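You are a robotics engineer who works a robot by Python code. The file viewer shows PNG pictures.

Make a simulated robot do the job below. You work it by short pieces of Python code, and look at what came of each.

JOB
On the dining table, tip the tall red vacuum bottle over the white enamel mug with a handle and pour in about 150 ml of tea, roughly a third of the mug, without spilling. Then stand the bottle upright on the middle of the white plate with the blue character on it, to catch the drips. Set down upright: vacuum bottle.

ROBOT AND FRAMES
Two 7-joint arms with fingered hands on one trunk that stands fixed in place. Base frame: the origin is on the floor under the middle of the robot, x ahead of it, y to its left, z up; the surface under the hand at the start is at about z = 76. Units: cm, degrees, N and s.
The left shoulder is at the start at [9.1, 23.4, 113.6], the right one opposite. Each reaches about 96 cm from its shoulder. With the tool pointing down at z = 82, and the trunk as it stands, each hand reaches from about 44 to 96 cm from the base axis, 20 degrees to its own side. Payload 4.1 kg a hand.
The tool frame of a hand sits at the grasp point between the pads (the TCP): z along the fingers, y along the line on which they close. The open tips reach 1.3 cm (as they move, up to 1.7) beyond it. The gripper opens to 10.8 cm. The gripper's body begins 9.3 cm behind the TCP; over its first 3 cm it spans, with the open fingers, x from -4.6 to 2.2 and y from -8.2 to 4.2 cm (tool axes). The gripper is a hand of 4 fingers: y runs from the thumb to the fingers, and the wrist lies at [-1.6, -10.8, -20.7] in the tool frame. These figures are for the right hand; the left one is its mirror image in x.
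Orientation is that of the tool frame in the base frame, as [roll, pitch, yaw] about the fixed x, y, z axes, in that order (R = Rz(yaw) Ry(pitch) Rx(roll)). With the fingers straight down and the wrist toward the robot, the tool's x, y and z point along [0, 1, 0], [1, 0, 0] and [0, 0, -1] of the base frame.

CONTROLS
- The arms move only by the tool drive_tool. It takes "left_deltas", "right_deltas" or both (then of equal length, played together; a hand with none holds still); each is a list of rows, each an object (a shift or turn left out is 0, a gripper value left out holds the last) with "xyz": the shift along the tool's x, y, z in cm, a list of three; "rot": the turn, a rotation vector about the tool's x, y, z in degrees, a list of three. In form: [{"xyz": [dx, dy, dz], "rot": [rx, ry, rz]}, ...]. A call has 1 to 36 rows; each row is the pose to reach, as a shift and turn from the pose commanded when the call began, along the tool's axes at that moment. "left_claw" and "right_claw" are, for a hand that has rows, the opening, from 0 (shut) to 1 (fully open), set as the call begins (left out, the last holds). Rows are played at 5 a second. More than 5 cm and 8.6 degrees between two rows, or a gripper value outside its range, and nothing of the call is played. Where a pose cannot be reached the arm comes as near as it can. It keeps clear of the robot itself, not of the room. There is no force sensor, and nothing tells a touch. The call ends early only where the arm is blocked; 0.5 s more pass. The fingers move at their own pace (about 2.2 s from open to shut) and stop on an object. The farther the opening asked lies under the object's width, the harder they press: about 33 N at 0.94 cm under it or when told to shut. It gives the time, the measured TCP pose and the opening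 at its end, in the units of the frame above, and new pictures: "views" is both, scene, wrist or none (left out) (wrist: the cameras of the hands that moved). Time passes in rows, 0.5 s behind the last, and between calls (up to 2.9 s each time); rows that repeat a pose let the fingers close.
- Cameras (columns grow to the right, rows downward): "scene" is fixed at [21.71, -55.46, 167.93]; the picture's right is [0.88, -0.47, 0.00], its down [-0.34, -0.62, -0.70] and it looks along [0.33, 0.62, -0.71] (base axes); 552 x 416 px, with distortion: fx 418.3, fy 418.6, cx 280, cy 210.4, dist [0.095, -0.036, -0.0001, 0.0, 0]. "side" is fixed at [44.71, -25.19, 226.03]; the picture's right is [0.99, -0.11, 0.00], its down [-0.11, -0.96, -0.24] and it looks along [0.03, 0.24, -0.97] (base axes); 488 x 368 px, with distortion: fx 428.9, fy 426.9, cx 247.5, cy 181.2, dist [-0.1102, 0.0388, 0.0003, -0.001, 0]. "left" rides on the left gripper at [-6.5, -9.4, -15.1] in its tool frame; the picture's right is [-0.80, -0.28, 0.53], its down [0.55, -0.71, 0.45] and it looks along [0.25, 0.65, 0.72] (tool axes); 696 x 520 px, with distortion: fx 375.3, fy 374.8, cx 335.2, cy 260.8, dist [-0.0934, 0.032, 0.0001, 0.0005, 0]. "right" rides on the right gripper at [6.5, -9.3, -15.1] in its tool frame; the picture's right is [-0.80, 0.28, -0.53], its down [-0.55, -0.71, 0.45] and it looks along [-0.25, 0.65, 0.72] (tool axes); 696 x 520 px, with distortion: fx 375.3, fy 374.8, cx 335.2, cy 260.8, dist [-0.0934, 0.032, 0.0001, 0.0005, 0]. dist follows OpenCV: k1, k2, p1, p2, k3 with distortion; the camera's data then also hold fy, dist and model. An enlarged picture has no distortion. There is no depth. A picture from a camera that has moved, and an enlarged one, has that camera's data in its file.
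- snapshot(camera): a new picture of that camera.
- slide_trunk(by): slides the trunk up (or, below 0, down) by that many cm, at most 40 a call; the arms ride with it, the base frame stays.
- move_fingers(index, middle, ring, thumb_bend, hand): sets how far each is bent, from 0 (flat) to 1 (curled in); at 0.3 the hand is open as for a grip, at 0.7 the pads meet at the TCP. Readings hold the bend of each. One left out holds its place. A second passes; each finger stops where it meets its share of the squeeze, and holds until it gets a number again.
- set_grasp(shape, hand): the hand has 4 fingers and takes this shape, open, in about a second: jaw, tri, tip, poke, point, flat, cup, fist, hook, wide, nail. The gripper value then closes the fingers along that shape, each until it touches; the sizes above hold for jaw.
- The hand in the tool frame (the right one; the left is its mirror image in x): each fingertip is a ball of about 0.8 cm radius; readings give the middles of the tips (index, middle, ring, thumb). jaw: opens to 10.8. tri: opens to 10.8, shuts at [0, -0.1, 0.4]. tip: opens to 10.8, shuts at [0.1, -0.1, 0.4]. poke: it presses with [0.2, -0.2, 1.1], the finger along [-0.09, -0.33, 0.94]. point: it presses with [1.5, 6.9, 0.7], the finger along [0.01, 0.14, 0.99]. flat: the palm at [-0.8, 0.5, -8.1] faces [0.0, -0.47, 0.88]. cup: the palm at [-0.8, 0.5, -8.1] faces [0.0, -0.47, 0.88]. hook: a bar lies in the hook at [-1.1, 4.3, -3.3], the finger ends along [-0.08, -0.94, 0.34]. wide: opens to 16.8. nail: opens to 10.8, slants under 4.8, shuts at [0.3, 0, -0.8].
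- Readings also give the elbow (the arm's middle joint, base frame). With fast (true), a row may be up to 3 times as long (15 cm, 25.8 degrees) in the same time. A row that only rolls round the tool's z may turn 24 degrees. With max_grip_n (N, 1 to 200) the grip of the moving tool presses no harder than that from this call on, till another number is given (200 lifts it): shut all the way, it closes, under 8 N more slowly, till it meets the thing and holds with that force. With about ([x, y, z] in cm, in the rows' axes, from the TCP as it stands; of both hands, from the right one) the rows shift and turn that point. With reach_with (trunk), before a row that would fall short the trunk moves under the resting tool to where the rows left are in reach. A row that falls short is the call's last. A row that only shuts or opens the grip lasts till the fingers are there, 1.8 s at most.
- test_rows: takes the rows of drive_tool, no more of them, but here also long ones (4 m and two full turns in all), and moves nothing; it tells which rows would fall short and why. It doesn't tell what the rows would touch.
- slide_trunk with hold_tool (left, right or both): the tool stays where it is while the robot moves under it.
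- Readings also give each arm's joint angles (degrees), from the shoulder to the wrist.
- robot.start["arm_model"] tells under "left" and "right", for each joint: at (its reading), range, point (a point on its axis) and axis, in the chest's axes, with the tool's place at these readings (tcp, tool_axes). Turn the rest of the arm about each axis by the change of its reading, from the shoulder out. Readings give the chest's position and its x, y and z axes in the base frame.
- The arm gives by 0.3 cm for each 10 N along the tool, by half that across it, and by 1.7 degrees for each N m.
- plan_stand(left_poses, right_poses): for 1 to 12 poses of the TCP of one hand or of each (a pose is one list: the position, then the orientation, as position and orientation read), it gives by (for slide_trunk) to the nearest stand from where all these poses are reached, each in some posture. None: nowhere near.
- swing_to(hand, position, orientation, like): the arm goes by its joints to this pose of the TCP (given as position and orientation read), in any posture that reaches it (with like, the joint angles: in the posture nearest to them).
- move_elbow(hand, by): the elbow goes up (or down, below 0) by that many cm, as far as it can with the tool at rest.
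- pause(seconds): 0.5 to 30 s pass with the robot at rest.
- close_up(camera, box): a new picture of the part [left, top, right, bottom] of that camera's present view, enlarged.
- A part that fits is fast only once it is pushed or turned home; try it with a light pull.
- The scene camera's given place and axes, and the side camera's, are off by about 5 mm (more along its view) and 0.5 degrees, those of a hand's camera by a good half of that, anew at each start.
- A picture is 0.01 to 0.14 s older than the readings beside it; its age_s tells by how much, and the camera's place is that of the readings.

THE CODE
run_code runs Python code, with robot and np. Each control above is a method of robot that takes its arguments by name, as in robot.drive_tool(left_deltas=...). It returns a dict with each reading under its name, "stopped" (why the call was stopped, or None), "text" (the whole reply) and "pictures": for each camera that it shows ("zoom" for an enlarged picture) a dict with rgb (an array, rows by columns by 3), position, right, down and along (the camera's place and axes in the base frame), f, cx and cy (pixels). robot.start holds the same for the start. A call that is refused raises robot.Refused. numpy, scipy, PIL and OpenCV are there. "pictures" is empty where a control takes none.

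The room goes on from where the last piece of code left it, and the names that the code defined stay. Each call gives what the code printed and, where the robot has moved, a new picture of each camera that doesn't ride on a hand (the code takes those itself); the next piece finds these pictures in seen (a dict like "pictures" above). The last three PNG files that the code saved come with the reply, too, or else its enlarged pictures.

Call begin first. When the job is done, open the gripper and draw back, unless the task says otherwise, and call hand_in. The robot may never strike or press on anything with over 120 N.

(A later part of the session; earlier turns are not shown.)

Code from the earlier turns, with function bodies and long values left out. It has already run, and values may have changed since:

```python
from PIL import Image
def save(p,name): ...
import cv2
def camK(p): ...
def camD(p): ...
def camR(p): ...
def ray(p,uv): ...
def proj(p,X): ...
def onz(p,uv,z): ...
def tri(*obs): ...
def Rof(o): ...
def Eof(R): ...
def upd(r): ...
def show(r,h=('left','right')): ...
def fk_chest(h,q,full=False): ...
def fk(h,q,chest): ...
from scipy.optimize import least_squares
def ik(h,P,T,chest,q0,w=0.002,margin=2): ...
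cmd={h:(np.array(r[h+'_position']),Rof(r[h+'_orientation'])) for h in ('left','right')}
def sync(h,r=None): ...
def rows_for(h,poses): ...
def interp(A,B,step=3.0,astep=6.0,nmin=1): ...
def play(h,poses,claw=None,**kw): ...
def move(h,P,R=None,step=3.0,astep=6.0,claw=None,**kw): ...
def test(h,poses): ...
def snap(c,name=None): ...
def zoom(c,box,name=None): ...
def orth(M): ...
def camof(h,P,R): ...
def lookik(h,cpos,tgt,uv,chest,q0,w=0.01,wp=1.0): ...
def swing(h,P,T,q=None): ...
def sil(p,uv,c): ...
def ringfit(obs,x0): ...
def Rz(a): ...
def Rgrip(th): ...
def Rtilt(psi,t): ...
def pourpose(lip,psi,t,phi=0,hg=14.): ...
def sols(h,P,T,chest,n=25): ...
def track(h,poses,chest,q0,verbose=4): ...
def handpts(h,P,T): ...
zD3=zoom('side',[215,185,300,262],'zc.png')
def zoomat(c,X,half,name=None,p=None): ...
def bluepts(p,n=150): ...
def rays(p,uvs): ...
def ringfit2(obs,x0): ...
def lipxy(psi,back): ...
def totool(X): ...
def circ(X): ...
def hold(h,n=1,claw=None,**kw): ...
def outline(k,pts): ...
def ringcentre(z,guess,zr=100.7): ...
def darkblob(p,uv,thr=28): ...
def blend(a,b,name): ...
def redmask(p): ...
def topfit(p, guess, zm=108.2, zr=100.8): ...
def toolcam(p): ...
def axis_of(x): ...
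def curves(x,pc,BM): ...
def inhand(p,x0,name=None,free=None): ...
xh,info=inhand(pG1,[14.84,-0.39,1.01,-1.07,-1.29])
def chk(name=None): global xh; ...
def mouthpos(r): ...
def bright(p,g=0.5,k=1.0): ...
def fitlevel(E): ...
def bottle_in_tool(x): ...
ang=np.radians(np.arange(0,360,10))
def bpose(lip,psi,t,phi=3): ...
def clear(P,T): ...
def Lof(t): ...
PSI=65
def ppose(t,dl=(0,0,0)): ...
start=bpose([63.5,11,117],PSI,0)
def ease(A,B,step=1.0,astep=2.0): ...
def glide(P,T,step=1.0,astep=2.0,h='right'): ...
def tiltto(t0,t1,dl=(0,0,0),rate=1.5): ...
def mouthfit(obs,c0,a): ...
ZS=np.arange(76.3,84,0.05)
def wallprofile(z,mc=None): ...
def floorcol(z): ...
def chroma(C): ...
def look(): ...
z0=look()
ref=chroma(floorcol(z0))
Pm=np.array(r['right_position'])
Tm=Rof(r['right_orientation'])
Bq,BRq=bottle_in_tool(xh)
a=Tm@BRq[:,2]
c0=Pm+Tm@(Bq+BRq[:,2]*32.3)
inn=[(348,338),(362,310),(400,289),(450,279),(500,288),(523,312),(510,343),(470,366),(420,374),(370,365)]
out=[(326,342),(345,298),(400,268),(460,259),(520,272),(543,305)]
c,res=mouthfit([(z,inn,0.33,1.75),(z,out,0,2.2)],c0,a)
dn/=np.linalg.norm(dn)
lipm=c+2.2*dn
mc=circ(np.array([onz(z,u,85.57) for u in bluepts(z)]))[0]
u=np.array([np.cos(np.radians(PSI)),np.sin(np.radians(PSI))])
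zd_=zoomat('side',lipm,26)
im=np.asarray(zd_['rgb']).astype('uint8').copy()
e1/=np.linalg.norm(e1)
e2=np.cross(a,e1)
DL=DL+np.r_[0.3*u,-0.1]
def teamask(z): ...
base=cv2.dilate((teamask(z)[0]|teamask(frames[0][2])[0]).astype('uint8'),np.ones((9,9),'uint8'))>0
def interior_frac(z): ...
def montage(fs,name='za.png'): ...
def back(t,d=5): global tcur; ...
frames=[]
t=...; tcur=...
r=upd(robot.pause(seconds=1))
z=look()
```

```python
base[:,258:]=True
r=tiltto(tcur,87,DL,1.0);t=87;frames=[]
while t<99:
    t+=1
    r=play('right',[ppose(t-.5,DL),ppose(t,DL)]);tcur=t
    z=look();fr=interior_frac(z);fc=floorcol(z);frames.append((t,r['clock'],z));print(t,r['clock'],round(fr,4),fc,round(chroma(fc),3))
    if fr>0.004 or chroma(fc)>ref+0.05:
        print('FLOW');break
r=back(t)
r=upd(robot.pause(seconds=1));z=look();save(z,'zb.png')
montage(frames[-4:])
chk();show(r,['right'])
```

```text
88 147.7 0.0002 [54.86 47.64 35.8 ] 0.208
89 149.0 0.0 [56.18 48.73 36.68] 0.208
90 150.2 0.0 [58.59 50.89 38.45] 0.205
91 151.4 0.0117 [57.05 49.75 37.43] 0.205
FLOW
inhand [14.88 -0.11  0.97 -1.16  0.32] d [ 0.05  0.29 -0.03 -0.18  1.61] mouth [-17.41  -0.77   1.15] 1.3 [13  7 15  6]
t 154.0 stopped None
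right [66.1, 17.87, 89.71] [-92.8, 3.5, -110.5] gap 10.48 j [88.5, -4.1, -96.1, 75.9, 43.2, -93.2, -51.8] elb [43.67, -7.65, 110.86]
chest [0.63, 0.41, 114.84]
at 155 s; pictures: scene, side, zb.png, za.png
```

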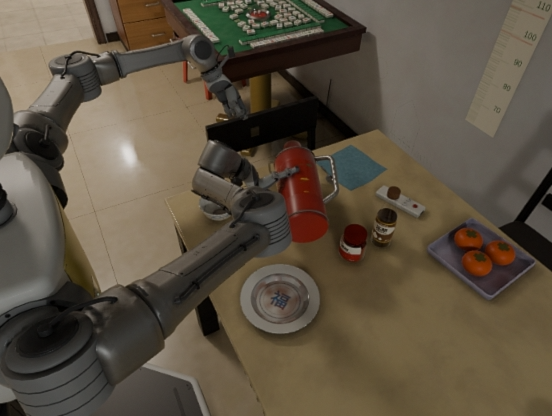

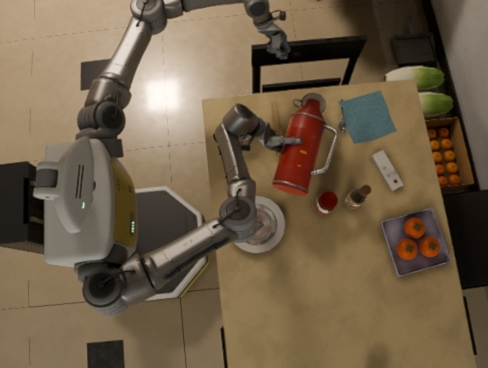

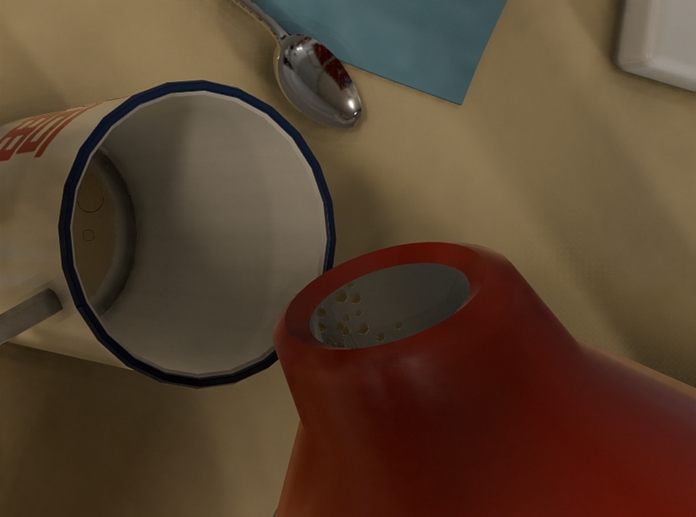

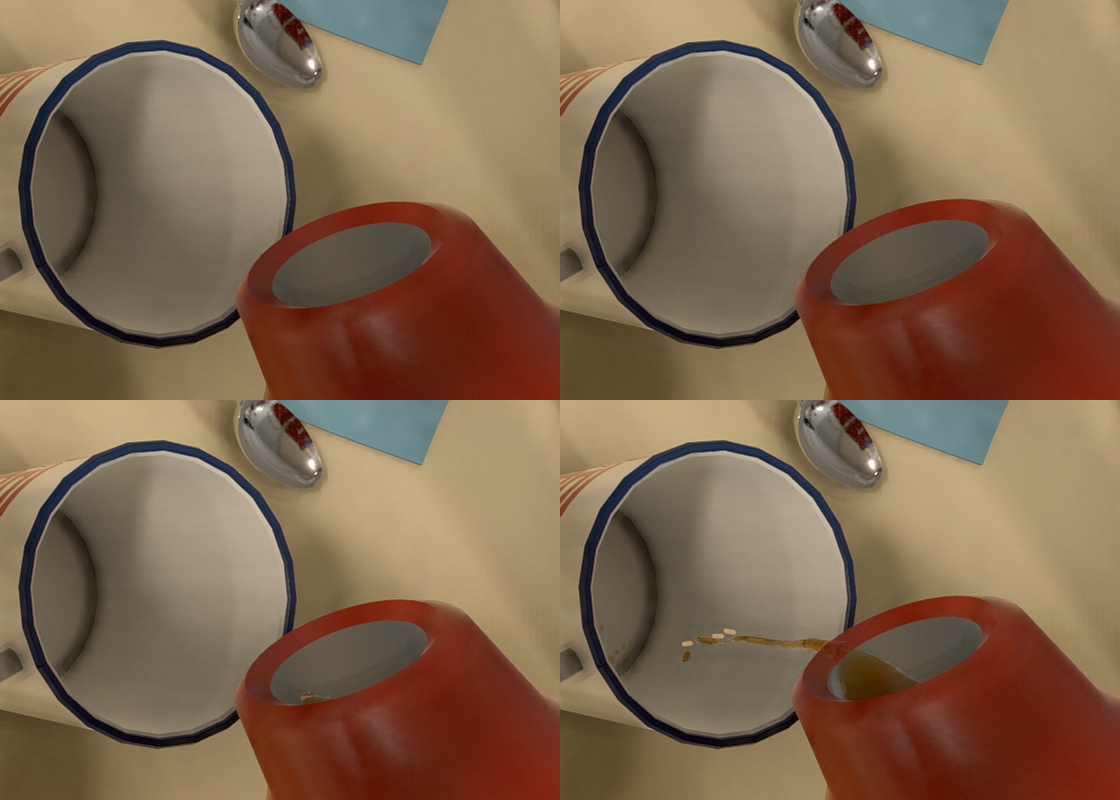

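```python
def level(z,verbose=False):
    C=wallprofile(z);c=np.median(chroma(C),1)
    if verbose: print(np.c_[ZS,c,np.median(C[...,1],1)][:90:3].T)
    k=np.nonzero(c>0.265)[0]
    return ZS[k[-1]] if len(k) else 76.25
def ml(zl): return (zl-76.25)*np.pi*4.12**2
r=tiltto(tcur,90,DL,1.0);frames=[]
r=play('right',[ppose(91,DL),ppose(91.5,DL),ppose(92,DL)]);t=92
for i in range(5):
    z=look();frames.append((t,r['clock'],z));lv=level(z);print(t,r['clock'],lv,round(ml(lv)),round(chroma(floorcol(z)),3))
    if ml(lv)>80: break
    r=upd(robot.pause(seconds=0.5))
r=back(t)
r=upd(robot.pause(seconds=1.5));z=look();save(z,'zb.png');lv=level(z,True);print(lv,ml(lv))
montage(frames[-4:])
chk();show(r,['right'])
```

```text
92 158.5 76.25 0 0.467
92 159.3 76.59999999999998 19 0.842
92 160.2 76.69999999999997 24 0.83
92 161.0 76.89999999999996 35 0.844
92 161.8 76.94999999999996 37 0.844
[[76.3  76.45 76.6  76.75 76.9  77.05 77.2  77.35 77.5  77.65 77.8  77.95 78.1  78.25 78.4  78.55 78.7  78.85 79.   79.15 79.3  79.45 79.6  79.75 79.9  80.05
  80.2  80.35 80.5  80.65]
 [ 0.53  0.52  0.48  0.41  0.33  0.26  0.2   0.18  0.18  0.18  0.18  0.18  0.18  0.18  0.18  0.18  0.18  0.18  0.18  0.17  0.18  0.18  0.17  0.17  0.17  0.17
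   0.16  0.17  0.17  0.16]
 [ 7.56  8.94 14.12 18.66 23.47 26.79 37.1  51.8  52.74 52.59 53.41 53.87 54.57 54.71 55.21 55.89 56.63 56.8  57.75 58.09 59.66 61.52 63.68 65.95 67.56 71.95
  73.21 75.03 76.34 77.87]]
76.99999999999996 39.99498775431866
inhand [14.89 -0.14  1.06 -1.09  0.01] d [ 0.06  0.27  0.06 -0.11  1.3 ] mouth [-17.41  -0.75   1.07] 1.33 [13  7 15  6]
t 165.5 stopped None
right [66.22, 17.9, 90.05] [-92.6, 2.7, -110.4] gap 10.48 j [89.0, -4.4, -96.4, 75.5, 44.0, -93.3, -52.2] elb [43.62, -7.27, 111.22]
chest [0.66, 0.44, 115.08]
at 167 s; pictures: scene, side, zb.png, za.png
```

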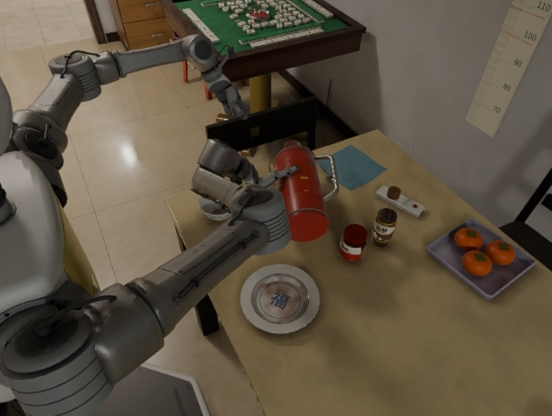

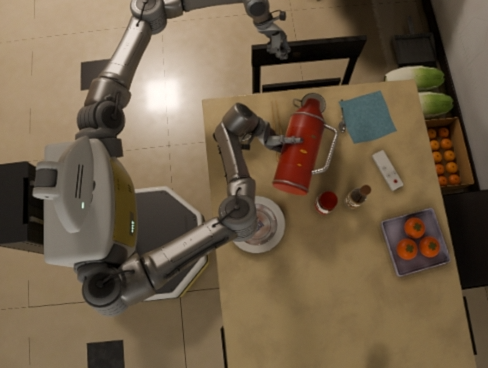

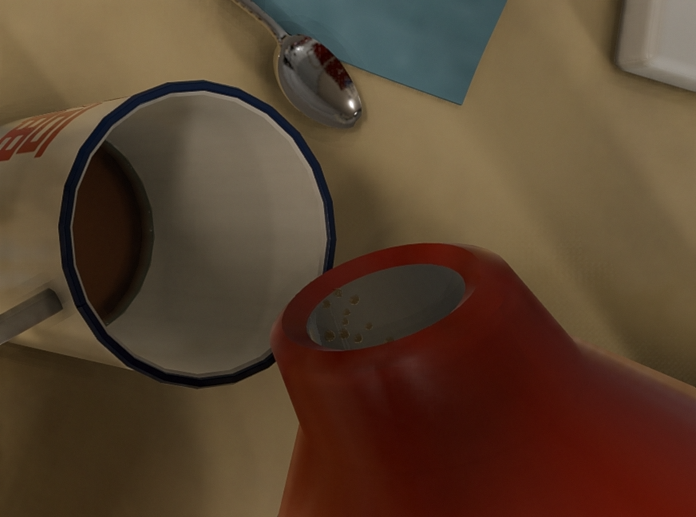

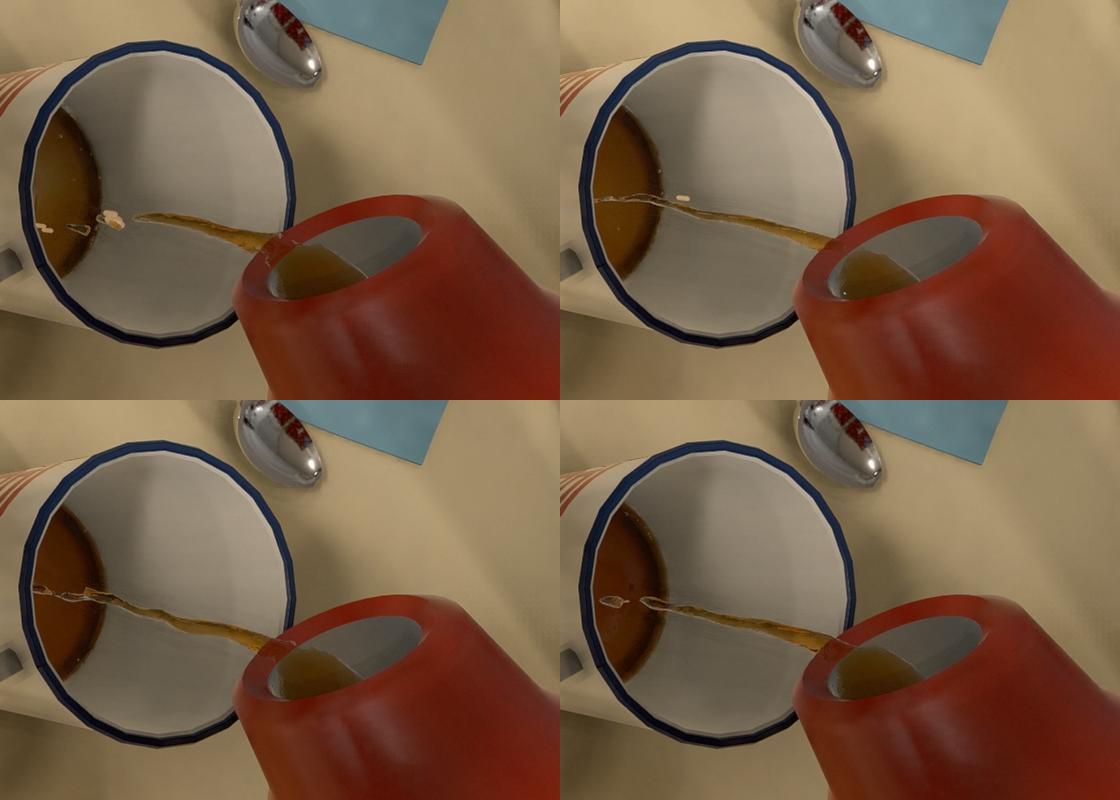

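```python
def level(z,mc=None,full=False):
    C=wallprofile(z,mc);G=np.log(C[...,2]+4)
    g=(G[4:]-G[:-4]);zz=ZS[2:-2]
    lv=[]
    for j in range(G.shape[1]):
        col=g[:,j].copy();top=np.median(G[-40:,j])
        ok=(G[4:,j]>np.log(0.45*np.exp(top)));col[~ok]=-1
        lv.append(zz[np.argmax(col)])
    return (np.array(lv) if full else float(np.median(lv)))
def ml(zl): return (zl-76.3)*np.pi*4.08**2
print('empty floor line',ZS[np.argmin(np.median(wallprofile(z0)[...,1],1))])
print([round(level(f[2]),2) for f in frames],level(z,full=True),ml(level(z)))
```

```text
empty floor line 76.3
[78.75, 76.65, 76.7, 76.95, 76.9] [77.15 77.15 77.2  77.2  77.2  77.2  77.2  77.2  77.2  77.2  77.2  77.2  77.2  77.25 77.2  77.2  77.2  77.25 77.2  77.2  77.25] 47.06658715384274
at 167 s; pictures: none, as the robot has not moved
```

```python
def level_c(z):
    c=np.median(chroma(wallprofile(z)),1);k=np.nonzero(c>0.265)[0]
    return (ZS[k[-1]] if len(k) else 76.1)+0.2
r=tiltto(tcur,90,DL,1.0);frames=[]
r=play('right',[ppose(91,DL),ppose(92,DL),ppose(92.6,DL),ppose(93,DL)]);t=93
for i in range(9):
    z=look();frames.append((t,r['clock'],z));l1,l2=level(z),level_c(z);print(t,r['clock'],round(l1,2),round(l2,2),round(ml(l2)))
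    if l2>78.35: break
    if i in (3,6): t+=0.4;r=play('right',[ppose(t,DL)])
    else: r=upd(robot.pause(seconds=0.5))
r=back(t)
r=upd(robot.pause(seconds=2));z=look();save(z,'zb.png');lv=level(z);print(level(z,full=True),lv,ml(lv),level_c(z))
montage(frames[-4:])
chk();show(r,['right'])
```

```text
93 170.1 77.45 77.6 68
93 171.0 77.8 78.0 89
93 171.8 78.1 78.3 105
93 172.7 78.45 78.65 123
[78.5  78.5  78.55 78.55 78.5  78.55 78.6  78.55 78.55 78.55 78.55 78.5  78.55 78.55 78.55 78.55 78.55 78.6  78.6  78.55 78.55] 78.54999999999987 117.66646788460686 78.74999999999987
inhand [14.88 -0.15  1.15 -0.99 -0.31] d [ 0.06  0.25  0.15 -0.01  0.98] mouth [-17.41  -0.71   0.98] 1.34 [13  7 14  6]
t 176.3 stopped None
right [66.15, 17.88, 90.45] [-93.0, 1.5, -110.4] gap 10.48 j [89.3, -4.6, -95.8, 75.1, 45.0, -94.0, -53.6] elb [43.58, -7.3, 111.29]
chest [0.65, 0.44, 115.08]
at 178 s; pictures: scene, side, zb.png, za.png
```

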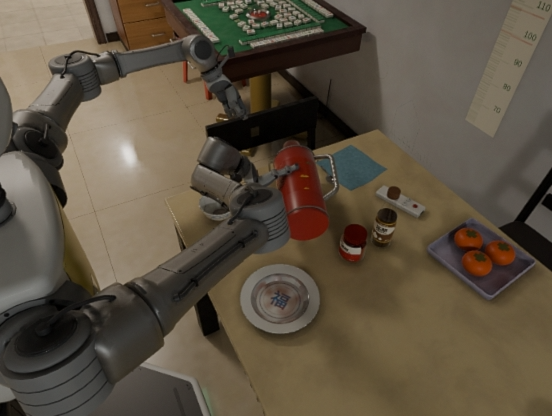

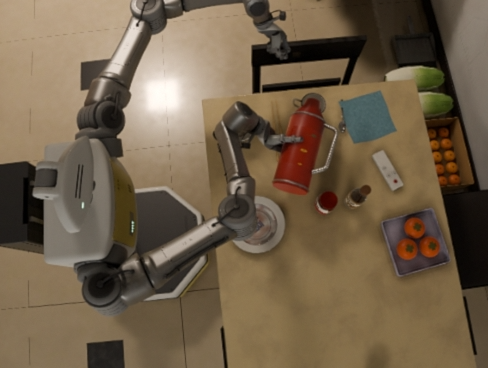

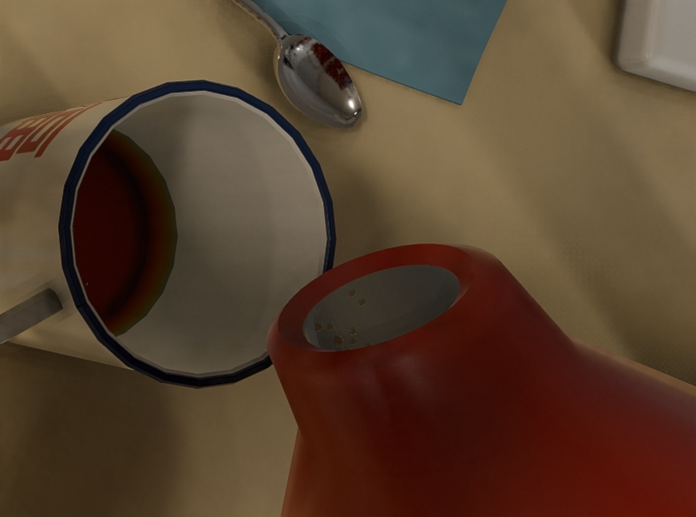

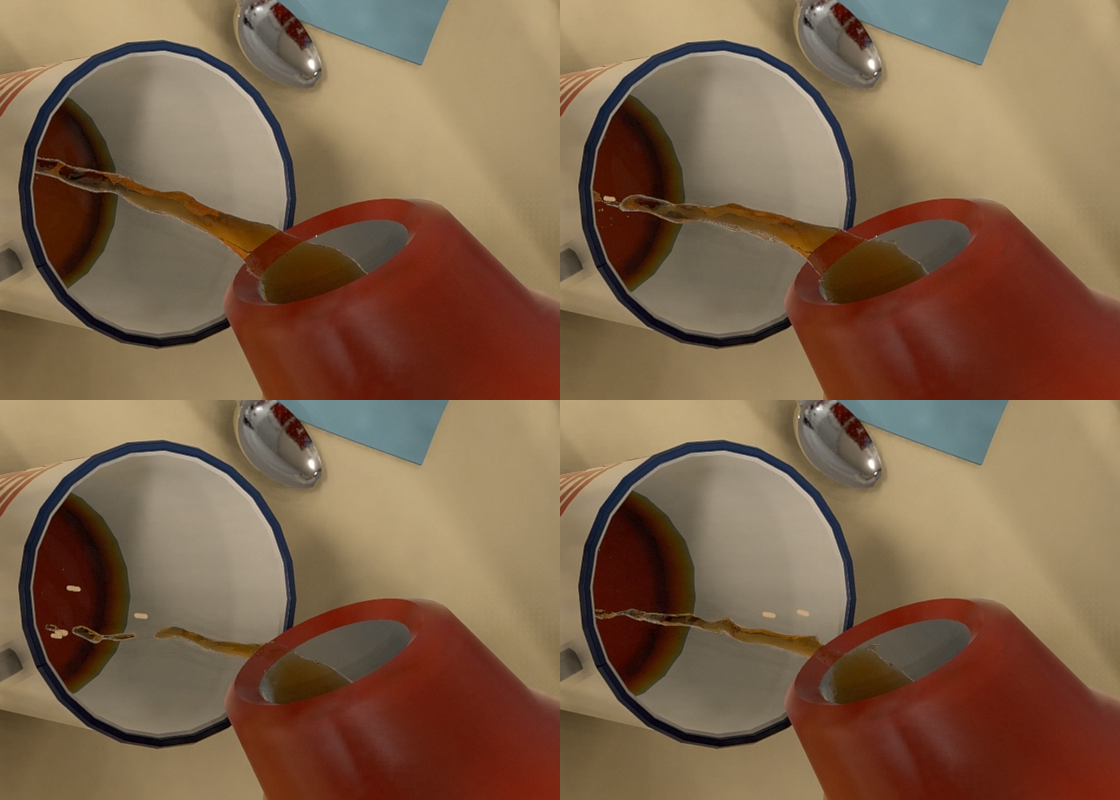

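```python
r=tiltto(tcur,90,DL,1.0);frames=[]
r=play('right',[ppose(91,DL),ppose(92,DL),ppose(92.6,DL),ppose(93,DL)]);t=93
import time
for i in range(22):
    z=look();frames.append((t,r['clock'],z));l1,l2=level(z),level_c(z)-0.2;print(t,i,round(l1,2),round(l2,2),round(ml(l1)))
    if min(l1,l2)>79.02 or l2>79.15: break
    if i in (9,15): t+=0.3;r=play('right',[ppose(t,DL)])
r=back(t)
r=upd(robot.pause(seconds=2));z=look();save(z,'zb.png');lv=level(z);print(level(z,full=True),lv,ml(lv),level_c(z))
montage(frames[-4:])
chk();show(r,['right'])
```

```text
93 0 78.6 78.55 120
93 1 78.75 78.75 128
93 2 78.75 78.75 128
93 3 78.75 78.75 128
93 4 78.75 78.75 128
93 5 78.8 78.8 131
93 6 78.85 78.85 133
93 7 78.85 78.85 133
93 8 78.9 78.9 136
93 9 78.95 78.95 139
93.3 10 79.0 79.0 141
93.3 11 79.1 79.1 146
[79.2  79.2  79.25 79.25 79.2  79.25 79.25 79.25 79.25 79.25 79.25 79.25 79.25 79.25 79.25 79.2  79.25 79.25 79.25 79.2  79.25] 79.24999999999983 154.27381344870676 79.19999999999985
inhand [14.86 -0.12  1.21 -1.08 -0.44] d [ 0.03  0.29  0.2  -0.1   0.85] mouth [-17.43  -0.73   0.96] 1.32 [13  7 14  6]
t 187.3 stopped None
right [66.18, 17.85, 90.66] [-92.8, 1.2, -110.3] gap 10.48 j [89.3, -4.7, -95.8, 74.9, 44.9, -94.2, -54.1] elb [43.33, -7.11, 111.31]
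chest [0.64, 0.44, 115.08]
at 187 s; pictures: scene, side, zb.png, za.png
```

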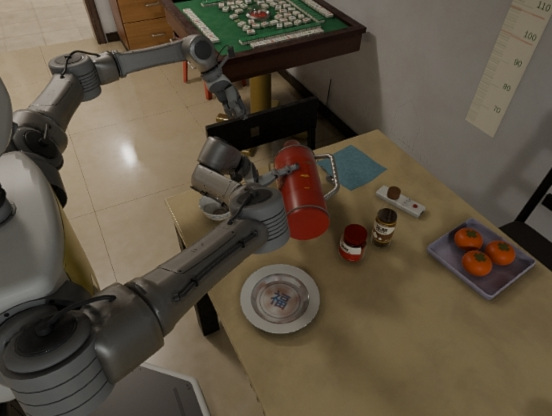

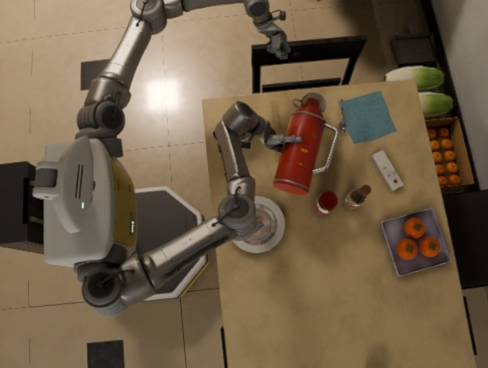

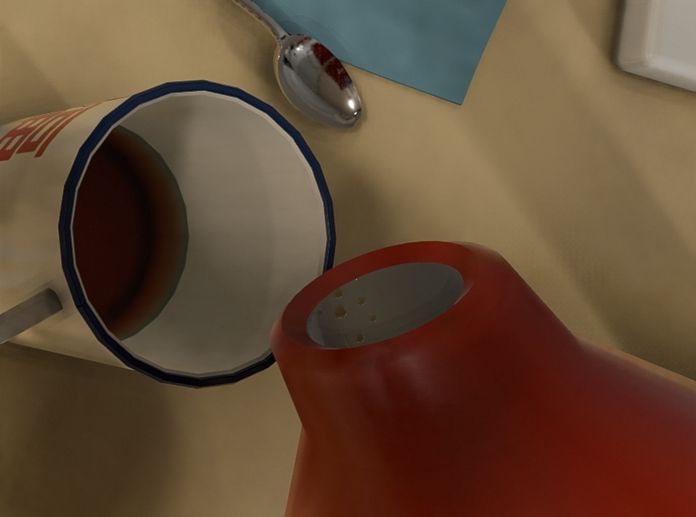

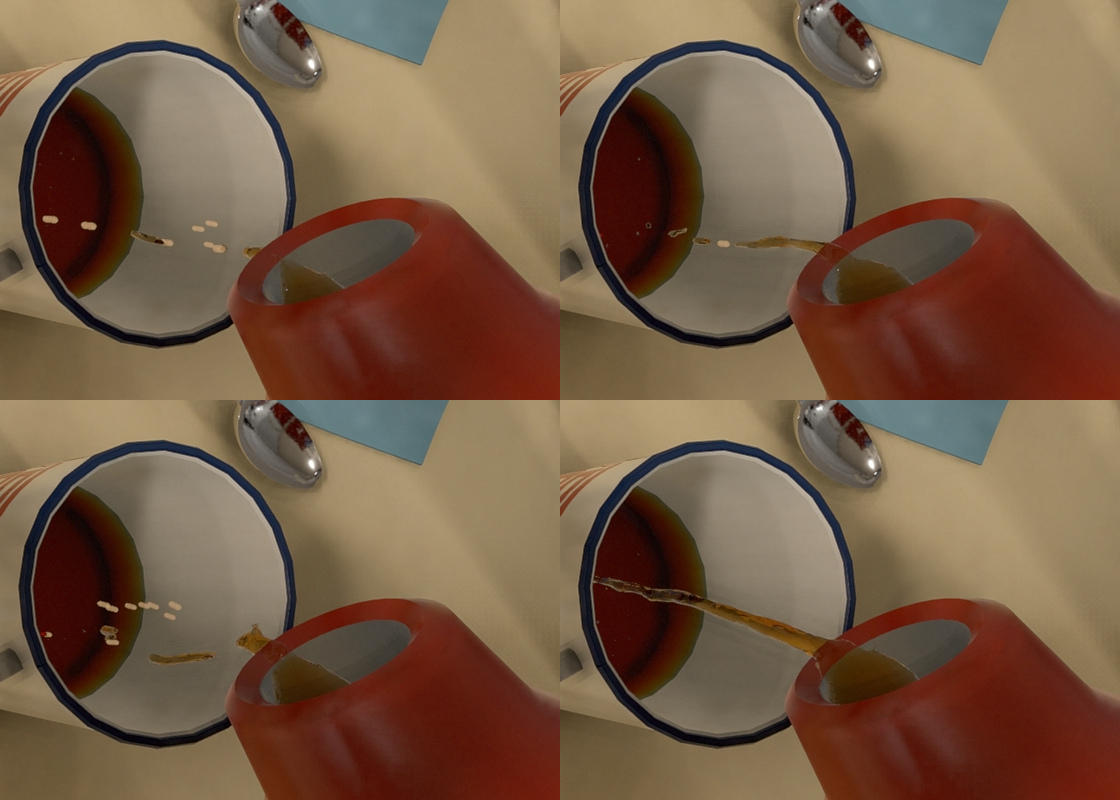

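```python
r=tiltto(tcur,75,DL,1.0);r=tiltto(75,45,DL,1.5);tcur=45;chk()
mid=interp(start,ppose(45),100,100,nmin=2)[0]
r=glide(*mid);chk()
r=glide(*start);chk('right1.png');show(r,['right']);print(r['right_fingertips'])
pl=snap('left','left1.png');z=look();print(level(z),ml(level(z)))
```

```text
inhand [14.97 -0.08  1.04 -1.53  0.56] d [ 0.14  0.33  0.04 -0.55  1.85] mouth [-17.32  -0.94   1.36] 1.31 [13 11 15  6]
inhand [14.97 -0.27  0.83 -0.89  1.4 ] d [ 0.15  0.14 -0.18  0.09  2.69] mouth [-17.31  -0.77   1.62] 1.42 [12 11 15  6]
inhand [15.   -0.44  0.7  -0.09  1.85] d [ 0.17 -0.03 -0.3   0.89  3.13] mouth [-17.29  -0.49   1.74] 1.52 [13 11 14  7]
t 206.1 stopped None
right [61.63, 9.8, 99.36] [-1.4, 86.6, -23.4] gap 10.49 j [70.5, 18.6, -94.2, 107.5, -27.3, -92.7, 12.8] elb [45.17, -25.22, 103.34]
chest [0.68, 0.42, 115.15]
[[0.96, 6.37, 0.28], [-0.95, 6.01, 0.52], [-2.61, 5.95, 0.25], [-0.8, -6.63, 0.04]]
79.24999999999983 154.27381344870676
at 206 s; pictures: scene, side, right1.png, left1.png
```

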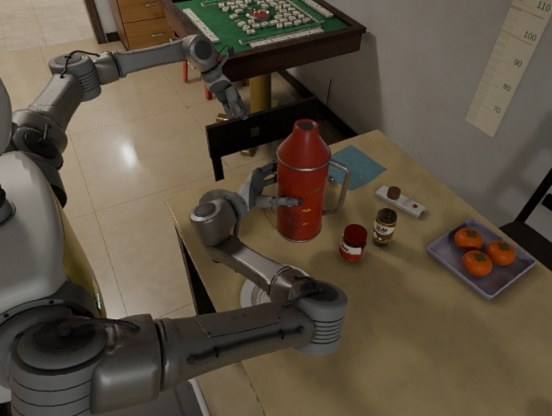

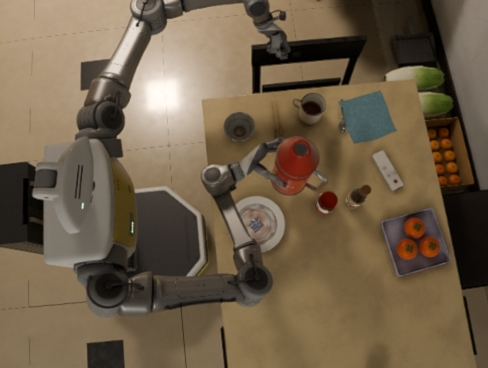

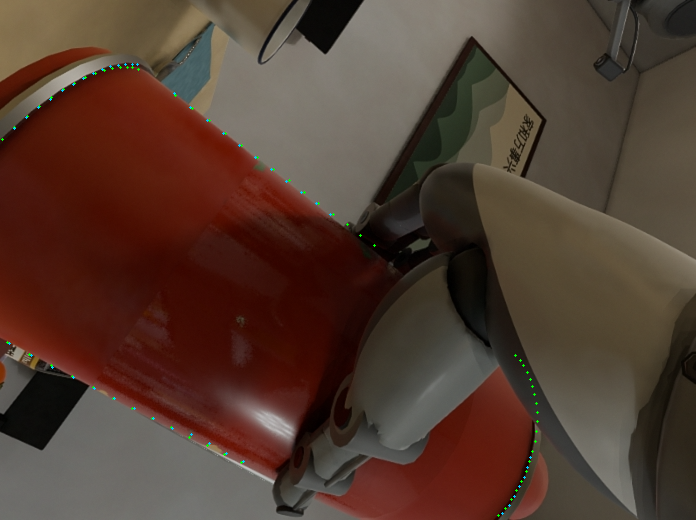

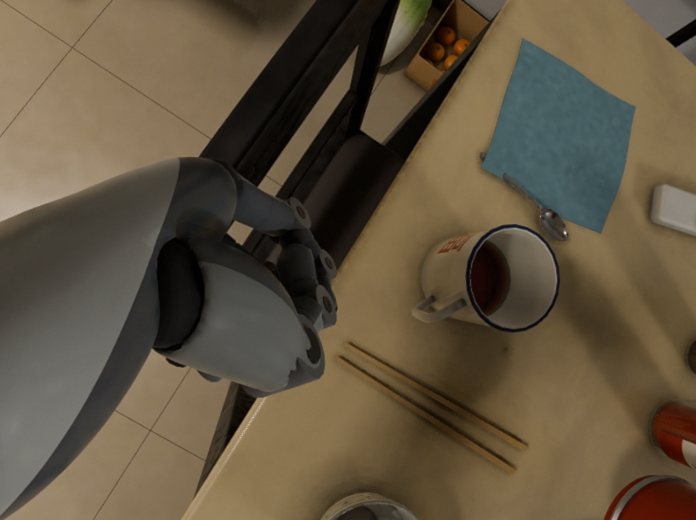

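```python
zs=zoom('left',[455,305,555,380],'za.png')
Bp,BR=bottle_in_tool(xh)
def upose(base,th):
    T=Rz(th+90)@BR.T;return np.array(base,float)-T@Bp,T
way=[upose([56,-2,84.3],0),upose([54,-12,83],22),upose([54,-23,81],40)]
for w in way: print(w[0],clear(*w))
t_=test('right',way);print(t_)
if t_.startswith('every'):
    for w in way: r=glide(*w,step=0.8,astep=1.6);chk()
show(r,['right'])
chest=np.array(r['chest position']);q0=np.array(r['left_joint angles'])
for cp in ([52,18,104],[56,17,101],[50,14,108]):
    q,P,T,pts,e=lookik('left',np.array(cp),[49.7,-4.2,79],(500,230),chest,q0);print(cp,q.round(),P,round(e,2),pts[3],pts[5])
```

```text
[54.6  -1.9  99.14] {'table': 8.3, 'mug': 30.9, 'jar': 7.9, 'vin': 17.0, 'plate': 5.7, 'bowl': 21.9}
[ 52.66 -12.43  97.84] {'table': 7.0, 'mug': 40.8, 'jar': 12.1, 'vin': 20.3, 'plate': 4.4, 'bowl': 31.2}
[ 52.86 -23.82  95.84] {'table': 5.0, 'mug': 51.0, 'jar': 18.4, 'vin': 25.2, 'plate': 3.9, 'bowl': 42.1}
every row is in reach
right fingertips at the last pose, as now bent (base frame): [[49.0, -18.7, 95.1], [49.3, -18.9, 97.0], [49.1, -19.3, 98.7], [57.0, -28.9, 96.7]]
inhand [15.   -0.35  0.52 -0.72  2.85] d [ 0.18  0.05 -0.49  0.26  4.14] mouth [-17.25  -0.76   2.12] 1.15 [12 11 15  6]
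inhand [15.09 -0.33  0.46 -0.95  3.36] d [ 0.26  0.07 -0.54  0.03  4.65] mouth [-17.15  -0.87   2.36] 0.87 [12 11 15  7]
inhand [15.18 -0.18  0.66 -1.53  2.88] d [ 0.35  0.22 -0.34 -0.55  4.17] mouth [-17.07  -1.04   2.28] 1.32 [12  8 14  7]
t 222.1 stopped None
right [52.81, -23.78, 95.86] [13.1, 85.9, 52.8] gap 10.49 j [81.7, 83.6, -118.1, 104.8, -138.7, -62.0, 122.7] elb [26.59, -56.92, 122.35]
chest [0.57, -0.08, 114.57]
[52, 18, 104] [  41.   59.  -46.  101.  -84.   70. -125.] [47.97 13.22 86.1 ] 0.01 [ 29.99  52.66 102.02] [ 52.    27.89 103.9 ]
[56, 17, 101] [  42.   53.  -49.   92.  -78.   75. -123.] [48.39 11.72 84.46] 0.0 [31.88 50.1  99.97] [ 55.58  26.88 100.78]
[50, 14, 108] [  50.   59.  -48.  106.  -91.   75. -125.] [48.96 12.49 89.13] 0.01 [ 33.44  51.33 105.58] [ 51.34  23.68 109.56]
at 222 s; pictures: scene, side, za.png
```

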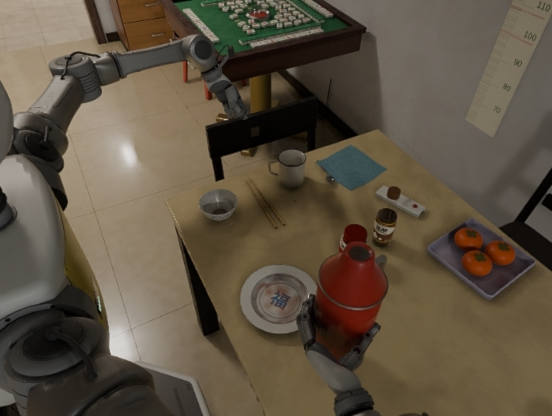

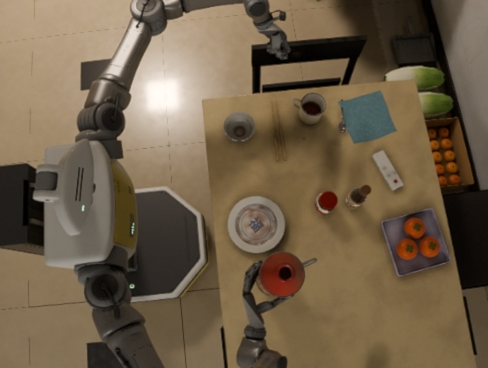

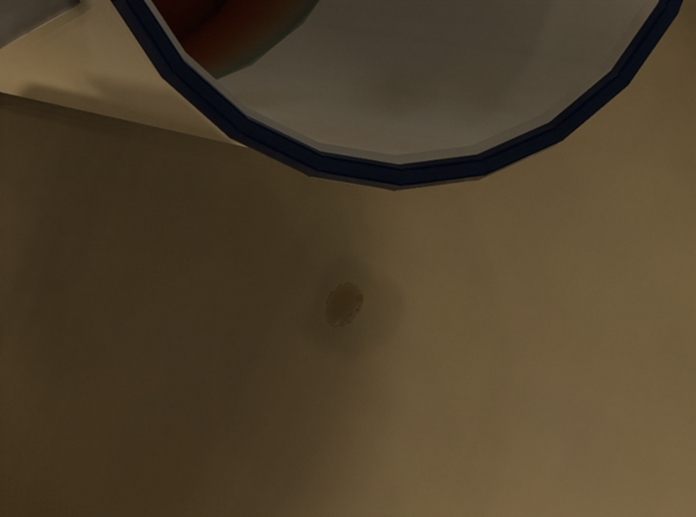

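```python
q,P,T,pts,e=lookik('left',np.array([53,22,110]),[49.7,-4.2,79],(490,240),chest,q0);print(q.round(),P,e,pts[3],pts[5])
sync('left')
poses=interp(cmd['left'],(np.array([56,32,98.]),T),3,5);poses+=interp(poses[-1],(P,T),2,5)
t_=test('left',poses);print(t_)
if t_.startswith('every'):
    r=play('left',poses);show(r)
    pl=snap('left','left1.png');zP=zoomat('left',[49.7,-4.2,78],105,'za.png',pl);chk()
```

```text
[  43.   65.  -42.  101.  -77.   75. -126.] [48.82 17.1  92.17] 0.004979577788096302 [ 29.02  54.71 105.62] [ 52.76  31.89 109.89]
every row is in reach
left fingertips at the last pose, as now bent (base frame): [[50.7, 17.5, 93.0], [51.4, 21.7, 95.5], [51.1, 23.4, 95.2], [52.8, 18.1, 93.0]]
t 227.1 stopped None
left [48.65, 17.16, 91.95] [-129.3, 30.4, 111.8] gap 0.01 j [41.8, 64.5, -39.8, 102.2, -77.7, 75.5, -125.0] elb [28.32, 54.76, 104.9]
right [52.81, -23.82, 95.87] [11.7, 85.6, 51.8] gap 10.49 j [81.7, 83.4, -118.1, 104.5, -139.1, -62.5, 122.9] elb [26.48, -56.97, 122.62]
chest [0.65, 0.0, 114.57]
inhand [15.26 -0.22  0.72 -1.37  2.86] d [ 0.43  0.18 -0.28 -0.39  4.15] mouth [-16.99  -0.99   2.33] 1.47 [12  8 13  7]
at 227 s; pictures: scene, side, left1.png, za.png
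```

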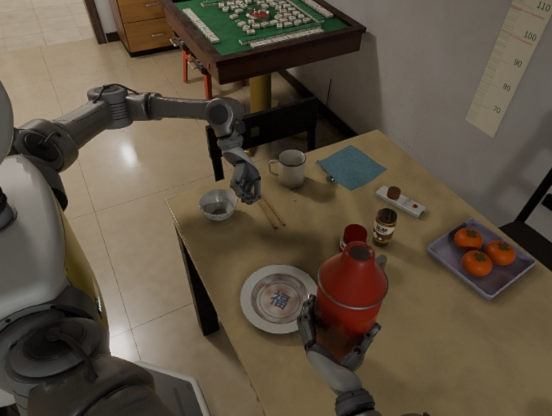

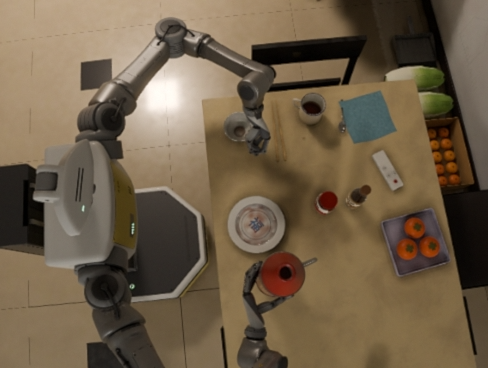

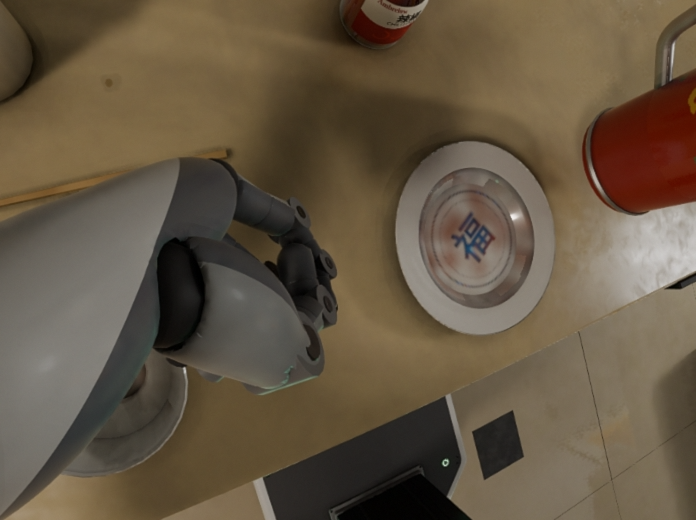

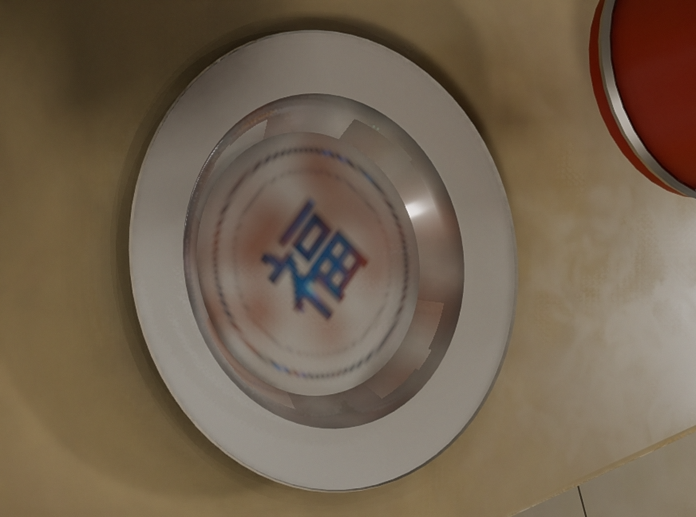

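```python
oP=[(310,30),(420,65),(495,170),(517,280),(490,390),(420,465),(330,491),(230,460),(155,365),(129,250),(155,140),(220,62)]
iP=[(315,94),(400,125),(455,205),(463,290),(425,385),(330,428),(250,403),(195,325),(183,240),(215,145),(260,107)]
fP=[(300,131),(360,148),(405,200),(420,265),(402,335),(360,380),(310,396),(250,372),(210,315),(197,250),(215,180),(255,143)]
oD=[(237,53),(375,190),(237,327),(99,190),(140,93),(335,93),(140,287),(335,287)];iD=[(237,90),(338,190),(237,290),(136,190)];fD=[(237,111),(318,192),(237,273),(156,192)]
for n,a_,b_,x0 in (('outer',oP,oD,[49,-4,78,10]),('inner',iP,iD,[49,-4,78,7]),('floor',fP,fD,[49,-4,77,6])):
    print(n,ringfit2([(zP,a_),(zD3,b_)],x0))
PC=ringfit2([(zP,fP),(zD3,fD)],[49,-4,77,6])[0]
Bp,BR=bottle_in_tool(xh)
w=upose([52,-14,81.5],42);r=glide(*w,step=0.8,astep=1.5)
w=upose([PC[0],PC[1],81.0],42);print(clear(*w));r=glide(*w,step=0.8,astep=1.5);chk();show(r,['right']);print(w[0])
pl=snap('left','left1.png');zP2=zoomat('left',[49.7,-4.2,80],105,'za.png',pl)
zt=zoom('side',[215,170,310,255],'zb.png')
```

```text
outer (array([49.9 , -4.31, 78.19, 10.04]), np.float64(0.12629008942274225))
inner (array([49.84, -4.3 , 77.71,  7.42]), np.float64(0.11714029305053082))
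floor (array([49.92, -4.34, 76.47,  6.01]), np.float64(0.09347272502655693))
{'table': 5.0, 'mug': 34.7, 'jar': 9.6, 'vin': 20.6, 'plate': 2.4, 'bowl': 23.1}
inhand [15.33 -0.21  0.31 -1.67  4.82] d [ 0.5   0.2  -0.69 -0.69  6.11] mouth [-16.85  -1.15   3.02] 1.56 [12  9 12  6]
t 235.5 stopped None
right [48.39, -5.2, 96.18] [0.3, 84.8, 42.2] gap 10.49 j [75.5, 67.3, -108.2, 118.4, -119.2, -41.7, 95.9] elb [34.82, -52.07, 117.84]
chest [0.41, -0.01, 115.31]
[48.51 -5.32 96.06]
at 236 s; pictures: scene, side, left1.png, za.png, zb.png
```

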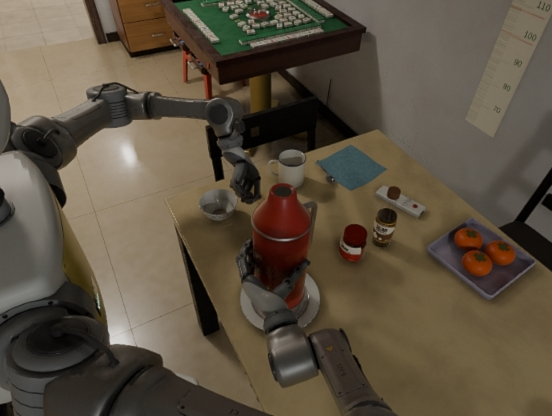

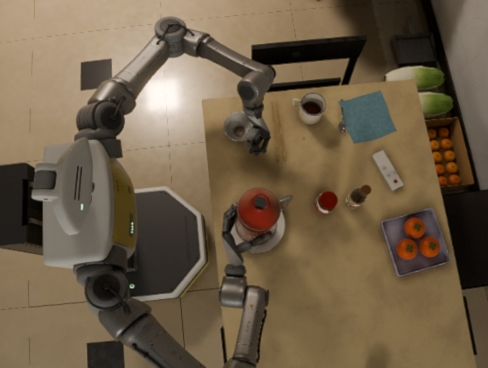

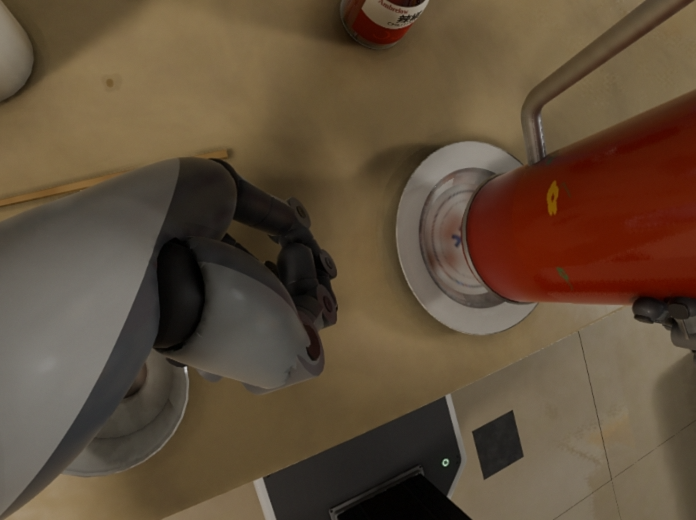

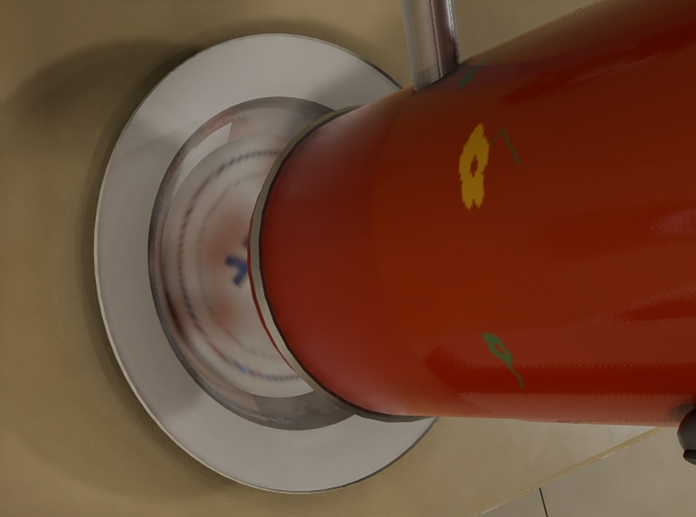

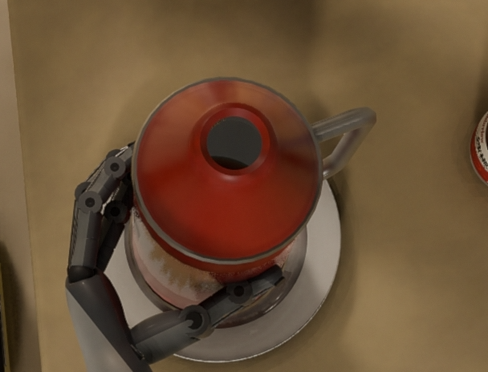

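```python
def worldfit(silobs,ringobs,ptobs,x0):
    def f(x):
        b=x[:3];a=np.array([np.radians(x[3]),np.radians(x[4]),1]);a/=np.linalg.norm(a);out=[]
        for p,uvs in silobs:
            o,d=rays(p,uvs);n=np.cross(d,a);n/=np.linalg.norm(n,axis=1)[:,None];out+=list(np.abs(n@(b-o))-x[5])
        for p,uvs,h,dr in ringobs:
            o,d=rays(p,uvs);c=b+a*h;X=o+d*(((c-o)@a)/(d@a))[:,None];out+=list(0.7*(np.linalg.norm(X-c,axis=1)-(x[5]+dr)))
        for p,uv,h in ptobs:
            o,d=ray(p,uv);out+=list(np.cross(b+a*h-o,d))
        out.append(2*(x[5]-6.08))
        return np.array(out)
    s=least_squares(f,x0);return s.x,np.abs(s.fun).max()
xw,e=worldfit([(zP2,[(365,105),(470,60),(600,8),(440,417),(560,423),(670,427)])],
  [(zP2,[(330,122),(290,160),(266,205),(260,250),(268,300),(295,355),(340,398)],1.55,0),(zP2,[(248,245),(252,295),(270,338),(290,367)],0,-0.05),(zt,[(220,77),(300,115),(322,175),(290,245),(225,266),(160,240),(132,175),(160,102)],24.7,0.25)],
  [(zt,(234,142),32)],[50,-4,81,0,0,6.1]);print(xw,e)
Pm=np.array(r['right_position']);Tm=Rof(r['right_orientation']);Bq,BRq=bottle_in_tool(xh);print('tracker',Pm+Tm@Bq,np.degrees((Tm@BRq[:,2])[:2]))
```

```text
[49.13 -5.44 80.75  2.57  3.38  6.1 ] 0.15998441226304372
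tracker [49.42 -4.49 81.  ] [1.95 1.08]
at 236 s; pictures: none, as the robot has not moved
```

```python
def set_inhand(xw,Pc,Tc):
    global Bp,BR
    a=np.array([np.radians(xw[3]),np.radians(xw[4]),1]);a/=np.linalg.norm(a);a=Tc.T@a
    ey=np.array([0,1.,0]);ey-=a*(ey@a);ey/=np.linalg.norm(ey)
    Bp=Tc.T@(xw[:3]-Pc);BR=np.array([ey,np.cross(a,ey),a]).T
set_inhand(xw,*cmd['right']);xref=xh.copy()
w=upose([PC[0],PC[1],80.5],42);r=glide(*w,step=0.4,astep=0.8)
w=upose([PC[0],PC[1],78.0],42);print(w[0],clear(*w));r=glide(*w,step=0.4,astep=0.8);chk('right1.png');print(xh-xref);show(r,['right'])
pl=snap('left');zP3=zoomat('left',[49.7,-4.2,80],105,'za.png',pl)
zt=zoom('side',[215,170,310,255],'zb.png')
```

```text
[48.62 -5.12 93.25] {'table': 2.0, 'mug': 34.7, 'jar': 9.5, 'vin': 20.6, 'plate': 0.0, 'bowl': 23.1}
inhand [15.28 -0.31 -0.09 -1.31  6.31] d [ 0.45  0.09 -1.09 -0.33  7.6 ] mouth [-16.82  -1.05   3.45] 1.36 [12  8 13  6]
[-0.04 -0.1  -0.4   0.36  1.5 ]
t 240.7 stopped None
right [48.45, -5.11, 93.4] [2.5, 80.8, 44.4] gap 10.49 j [69.9, 63.6, -107.1, 113.7, -121.5, -46.6, 92.4] elb [35.68, -51.33, 114.45]
chest [0.42, -0.02, 115.31]
at 241 s; pictures: scene, side, right1.png, za.png, zb.png
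```

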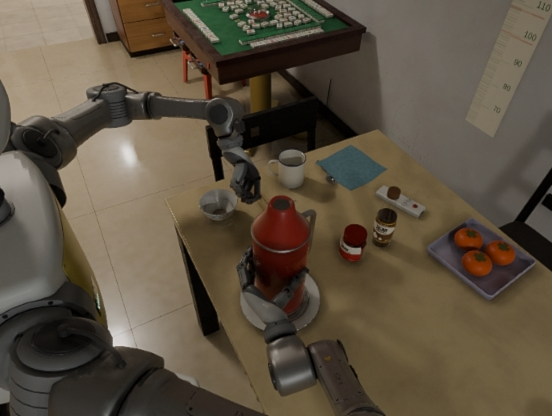

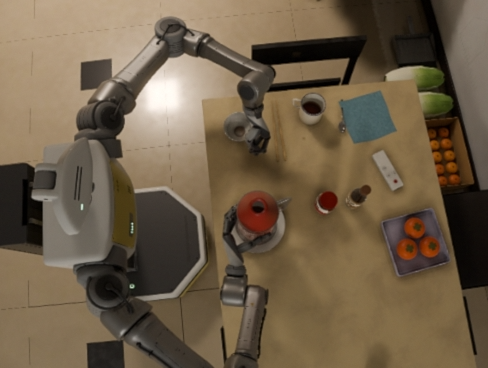

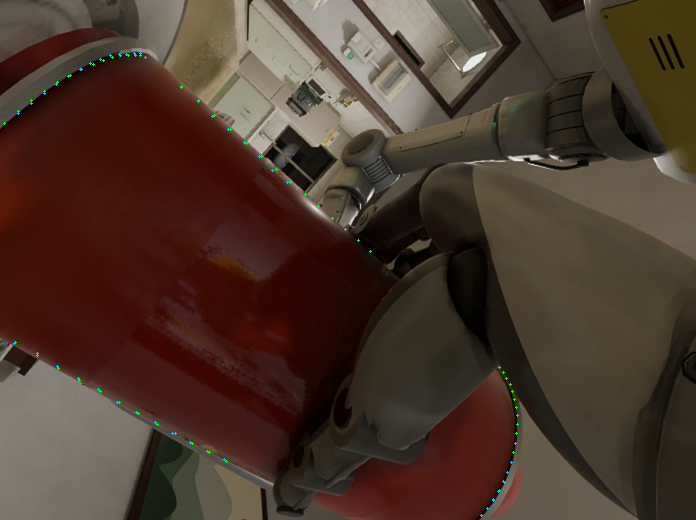

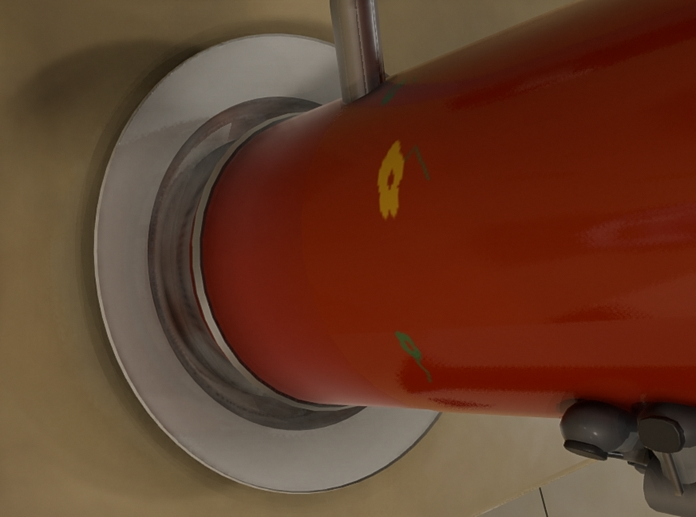

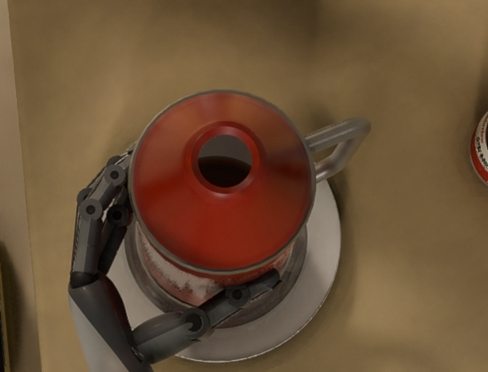

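```python
xw,e=worldfit([(zP3,[(325,104),(400,76),(560,12),(400,407),(480,411),(550,416)])],
  [(zP3,[(275,125),(235,155),(210,195),(201,245),(207,295),(232,350),(275,390),(320,404)],1.55,0),(zP3,[(190,250),(193,295),(208,335)],0,-0.05),(zt,[(215,89),(290,122),(316,185),(285,252),(220,274),(155,248),(128,185),(155,115)],24.7,0.25)],
  [(zt,(224,161),32)],[50,-4,78,0,0,6.1]);print(xw,e,PC)
```

```text
[49.81 -4.42 77.97  0.29  0.5   6.07] 0.1970055575848117 [49.92 -4.34 76.47  6.01]
at 241 s; pictures: none, as the robot has not moved
```

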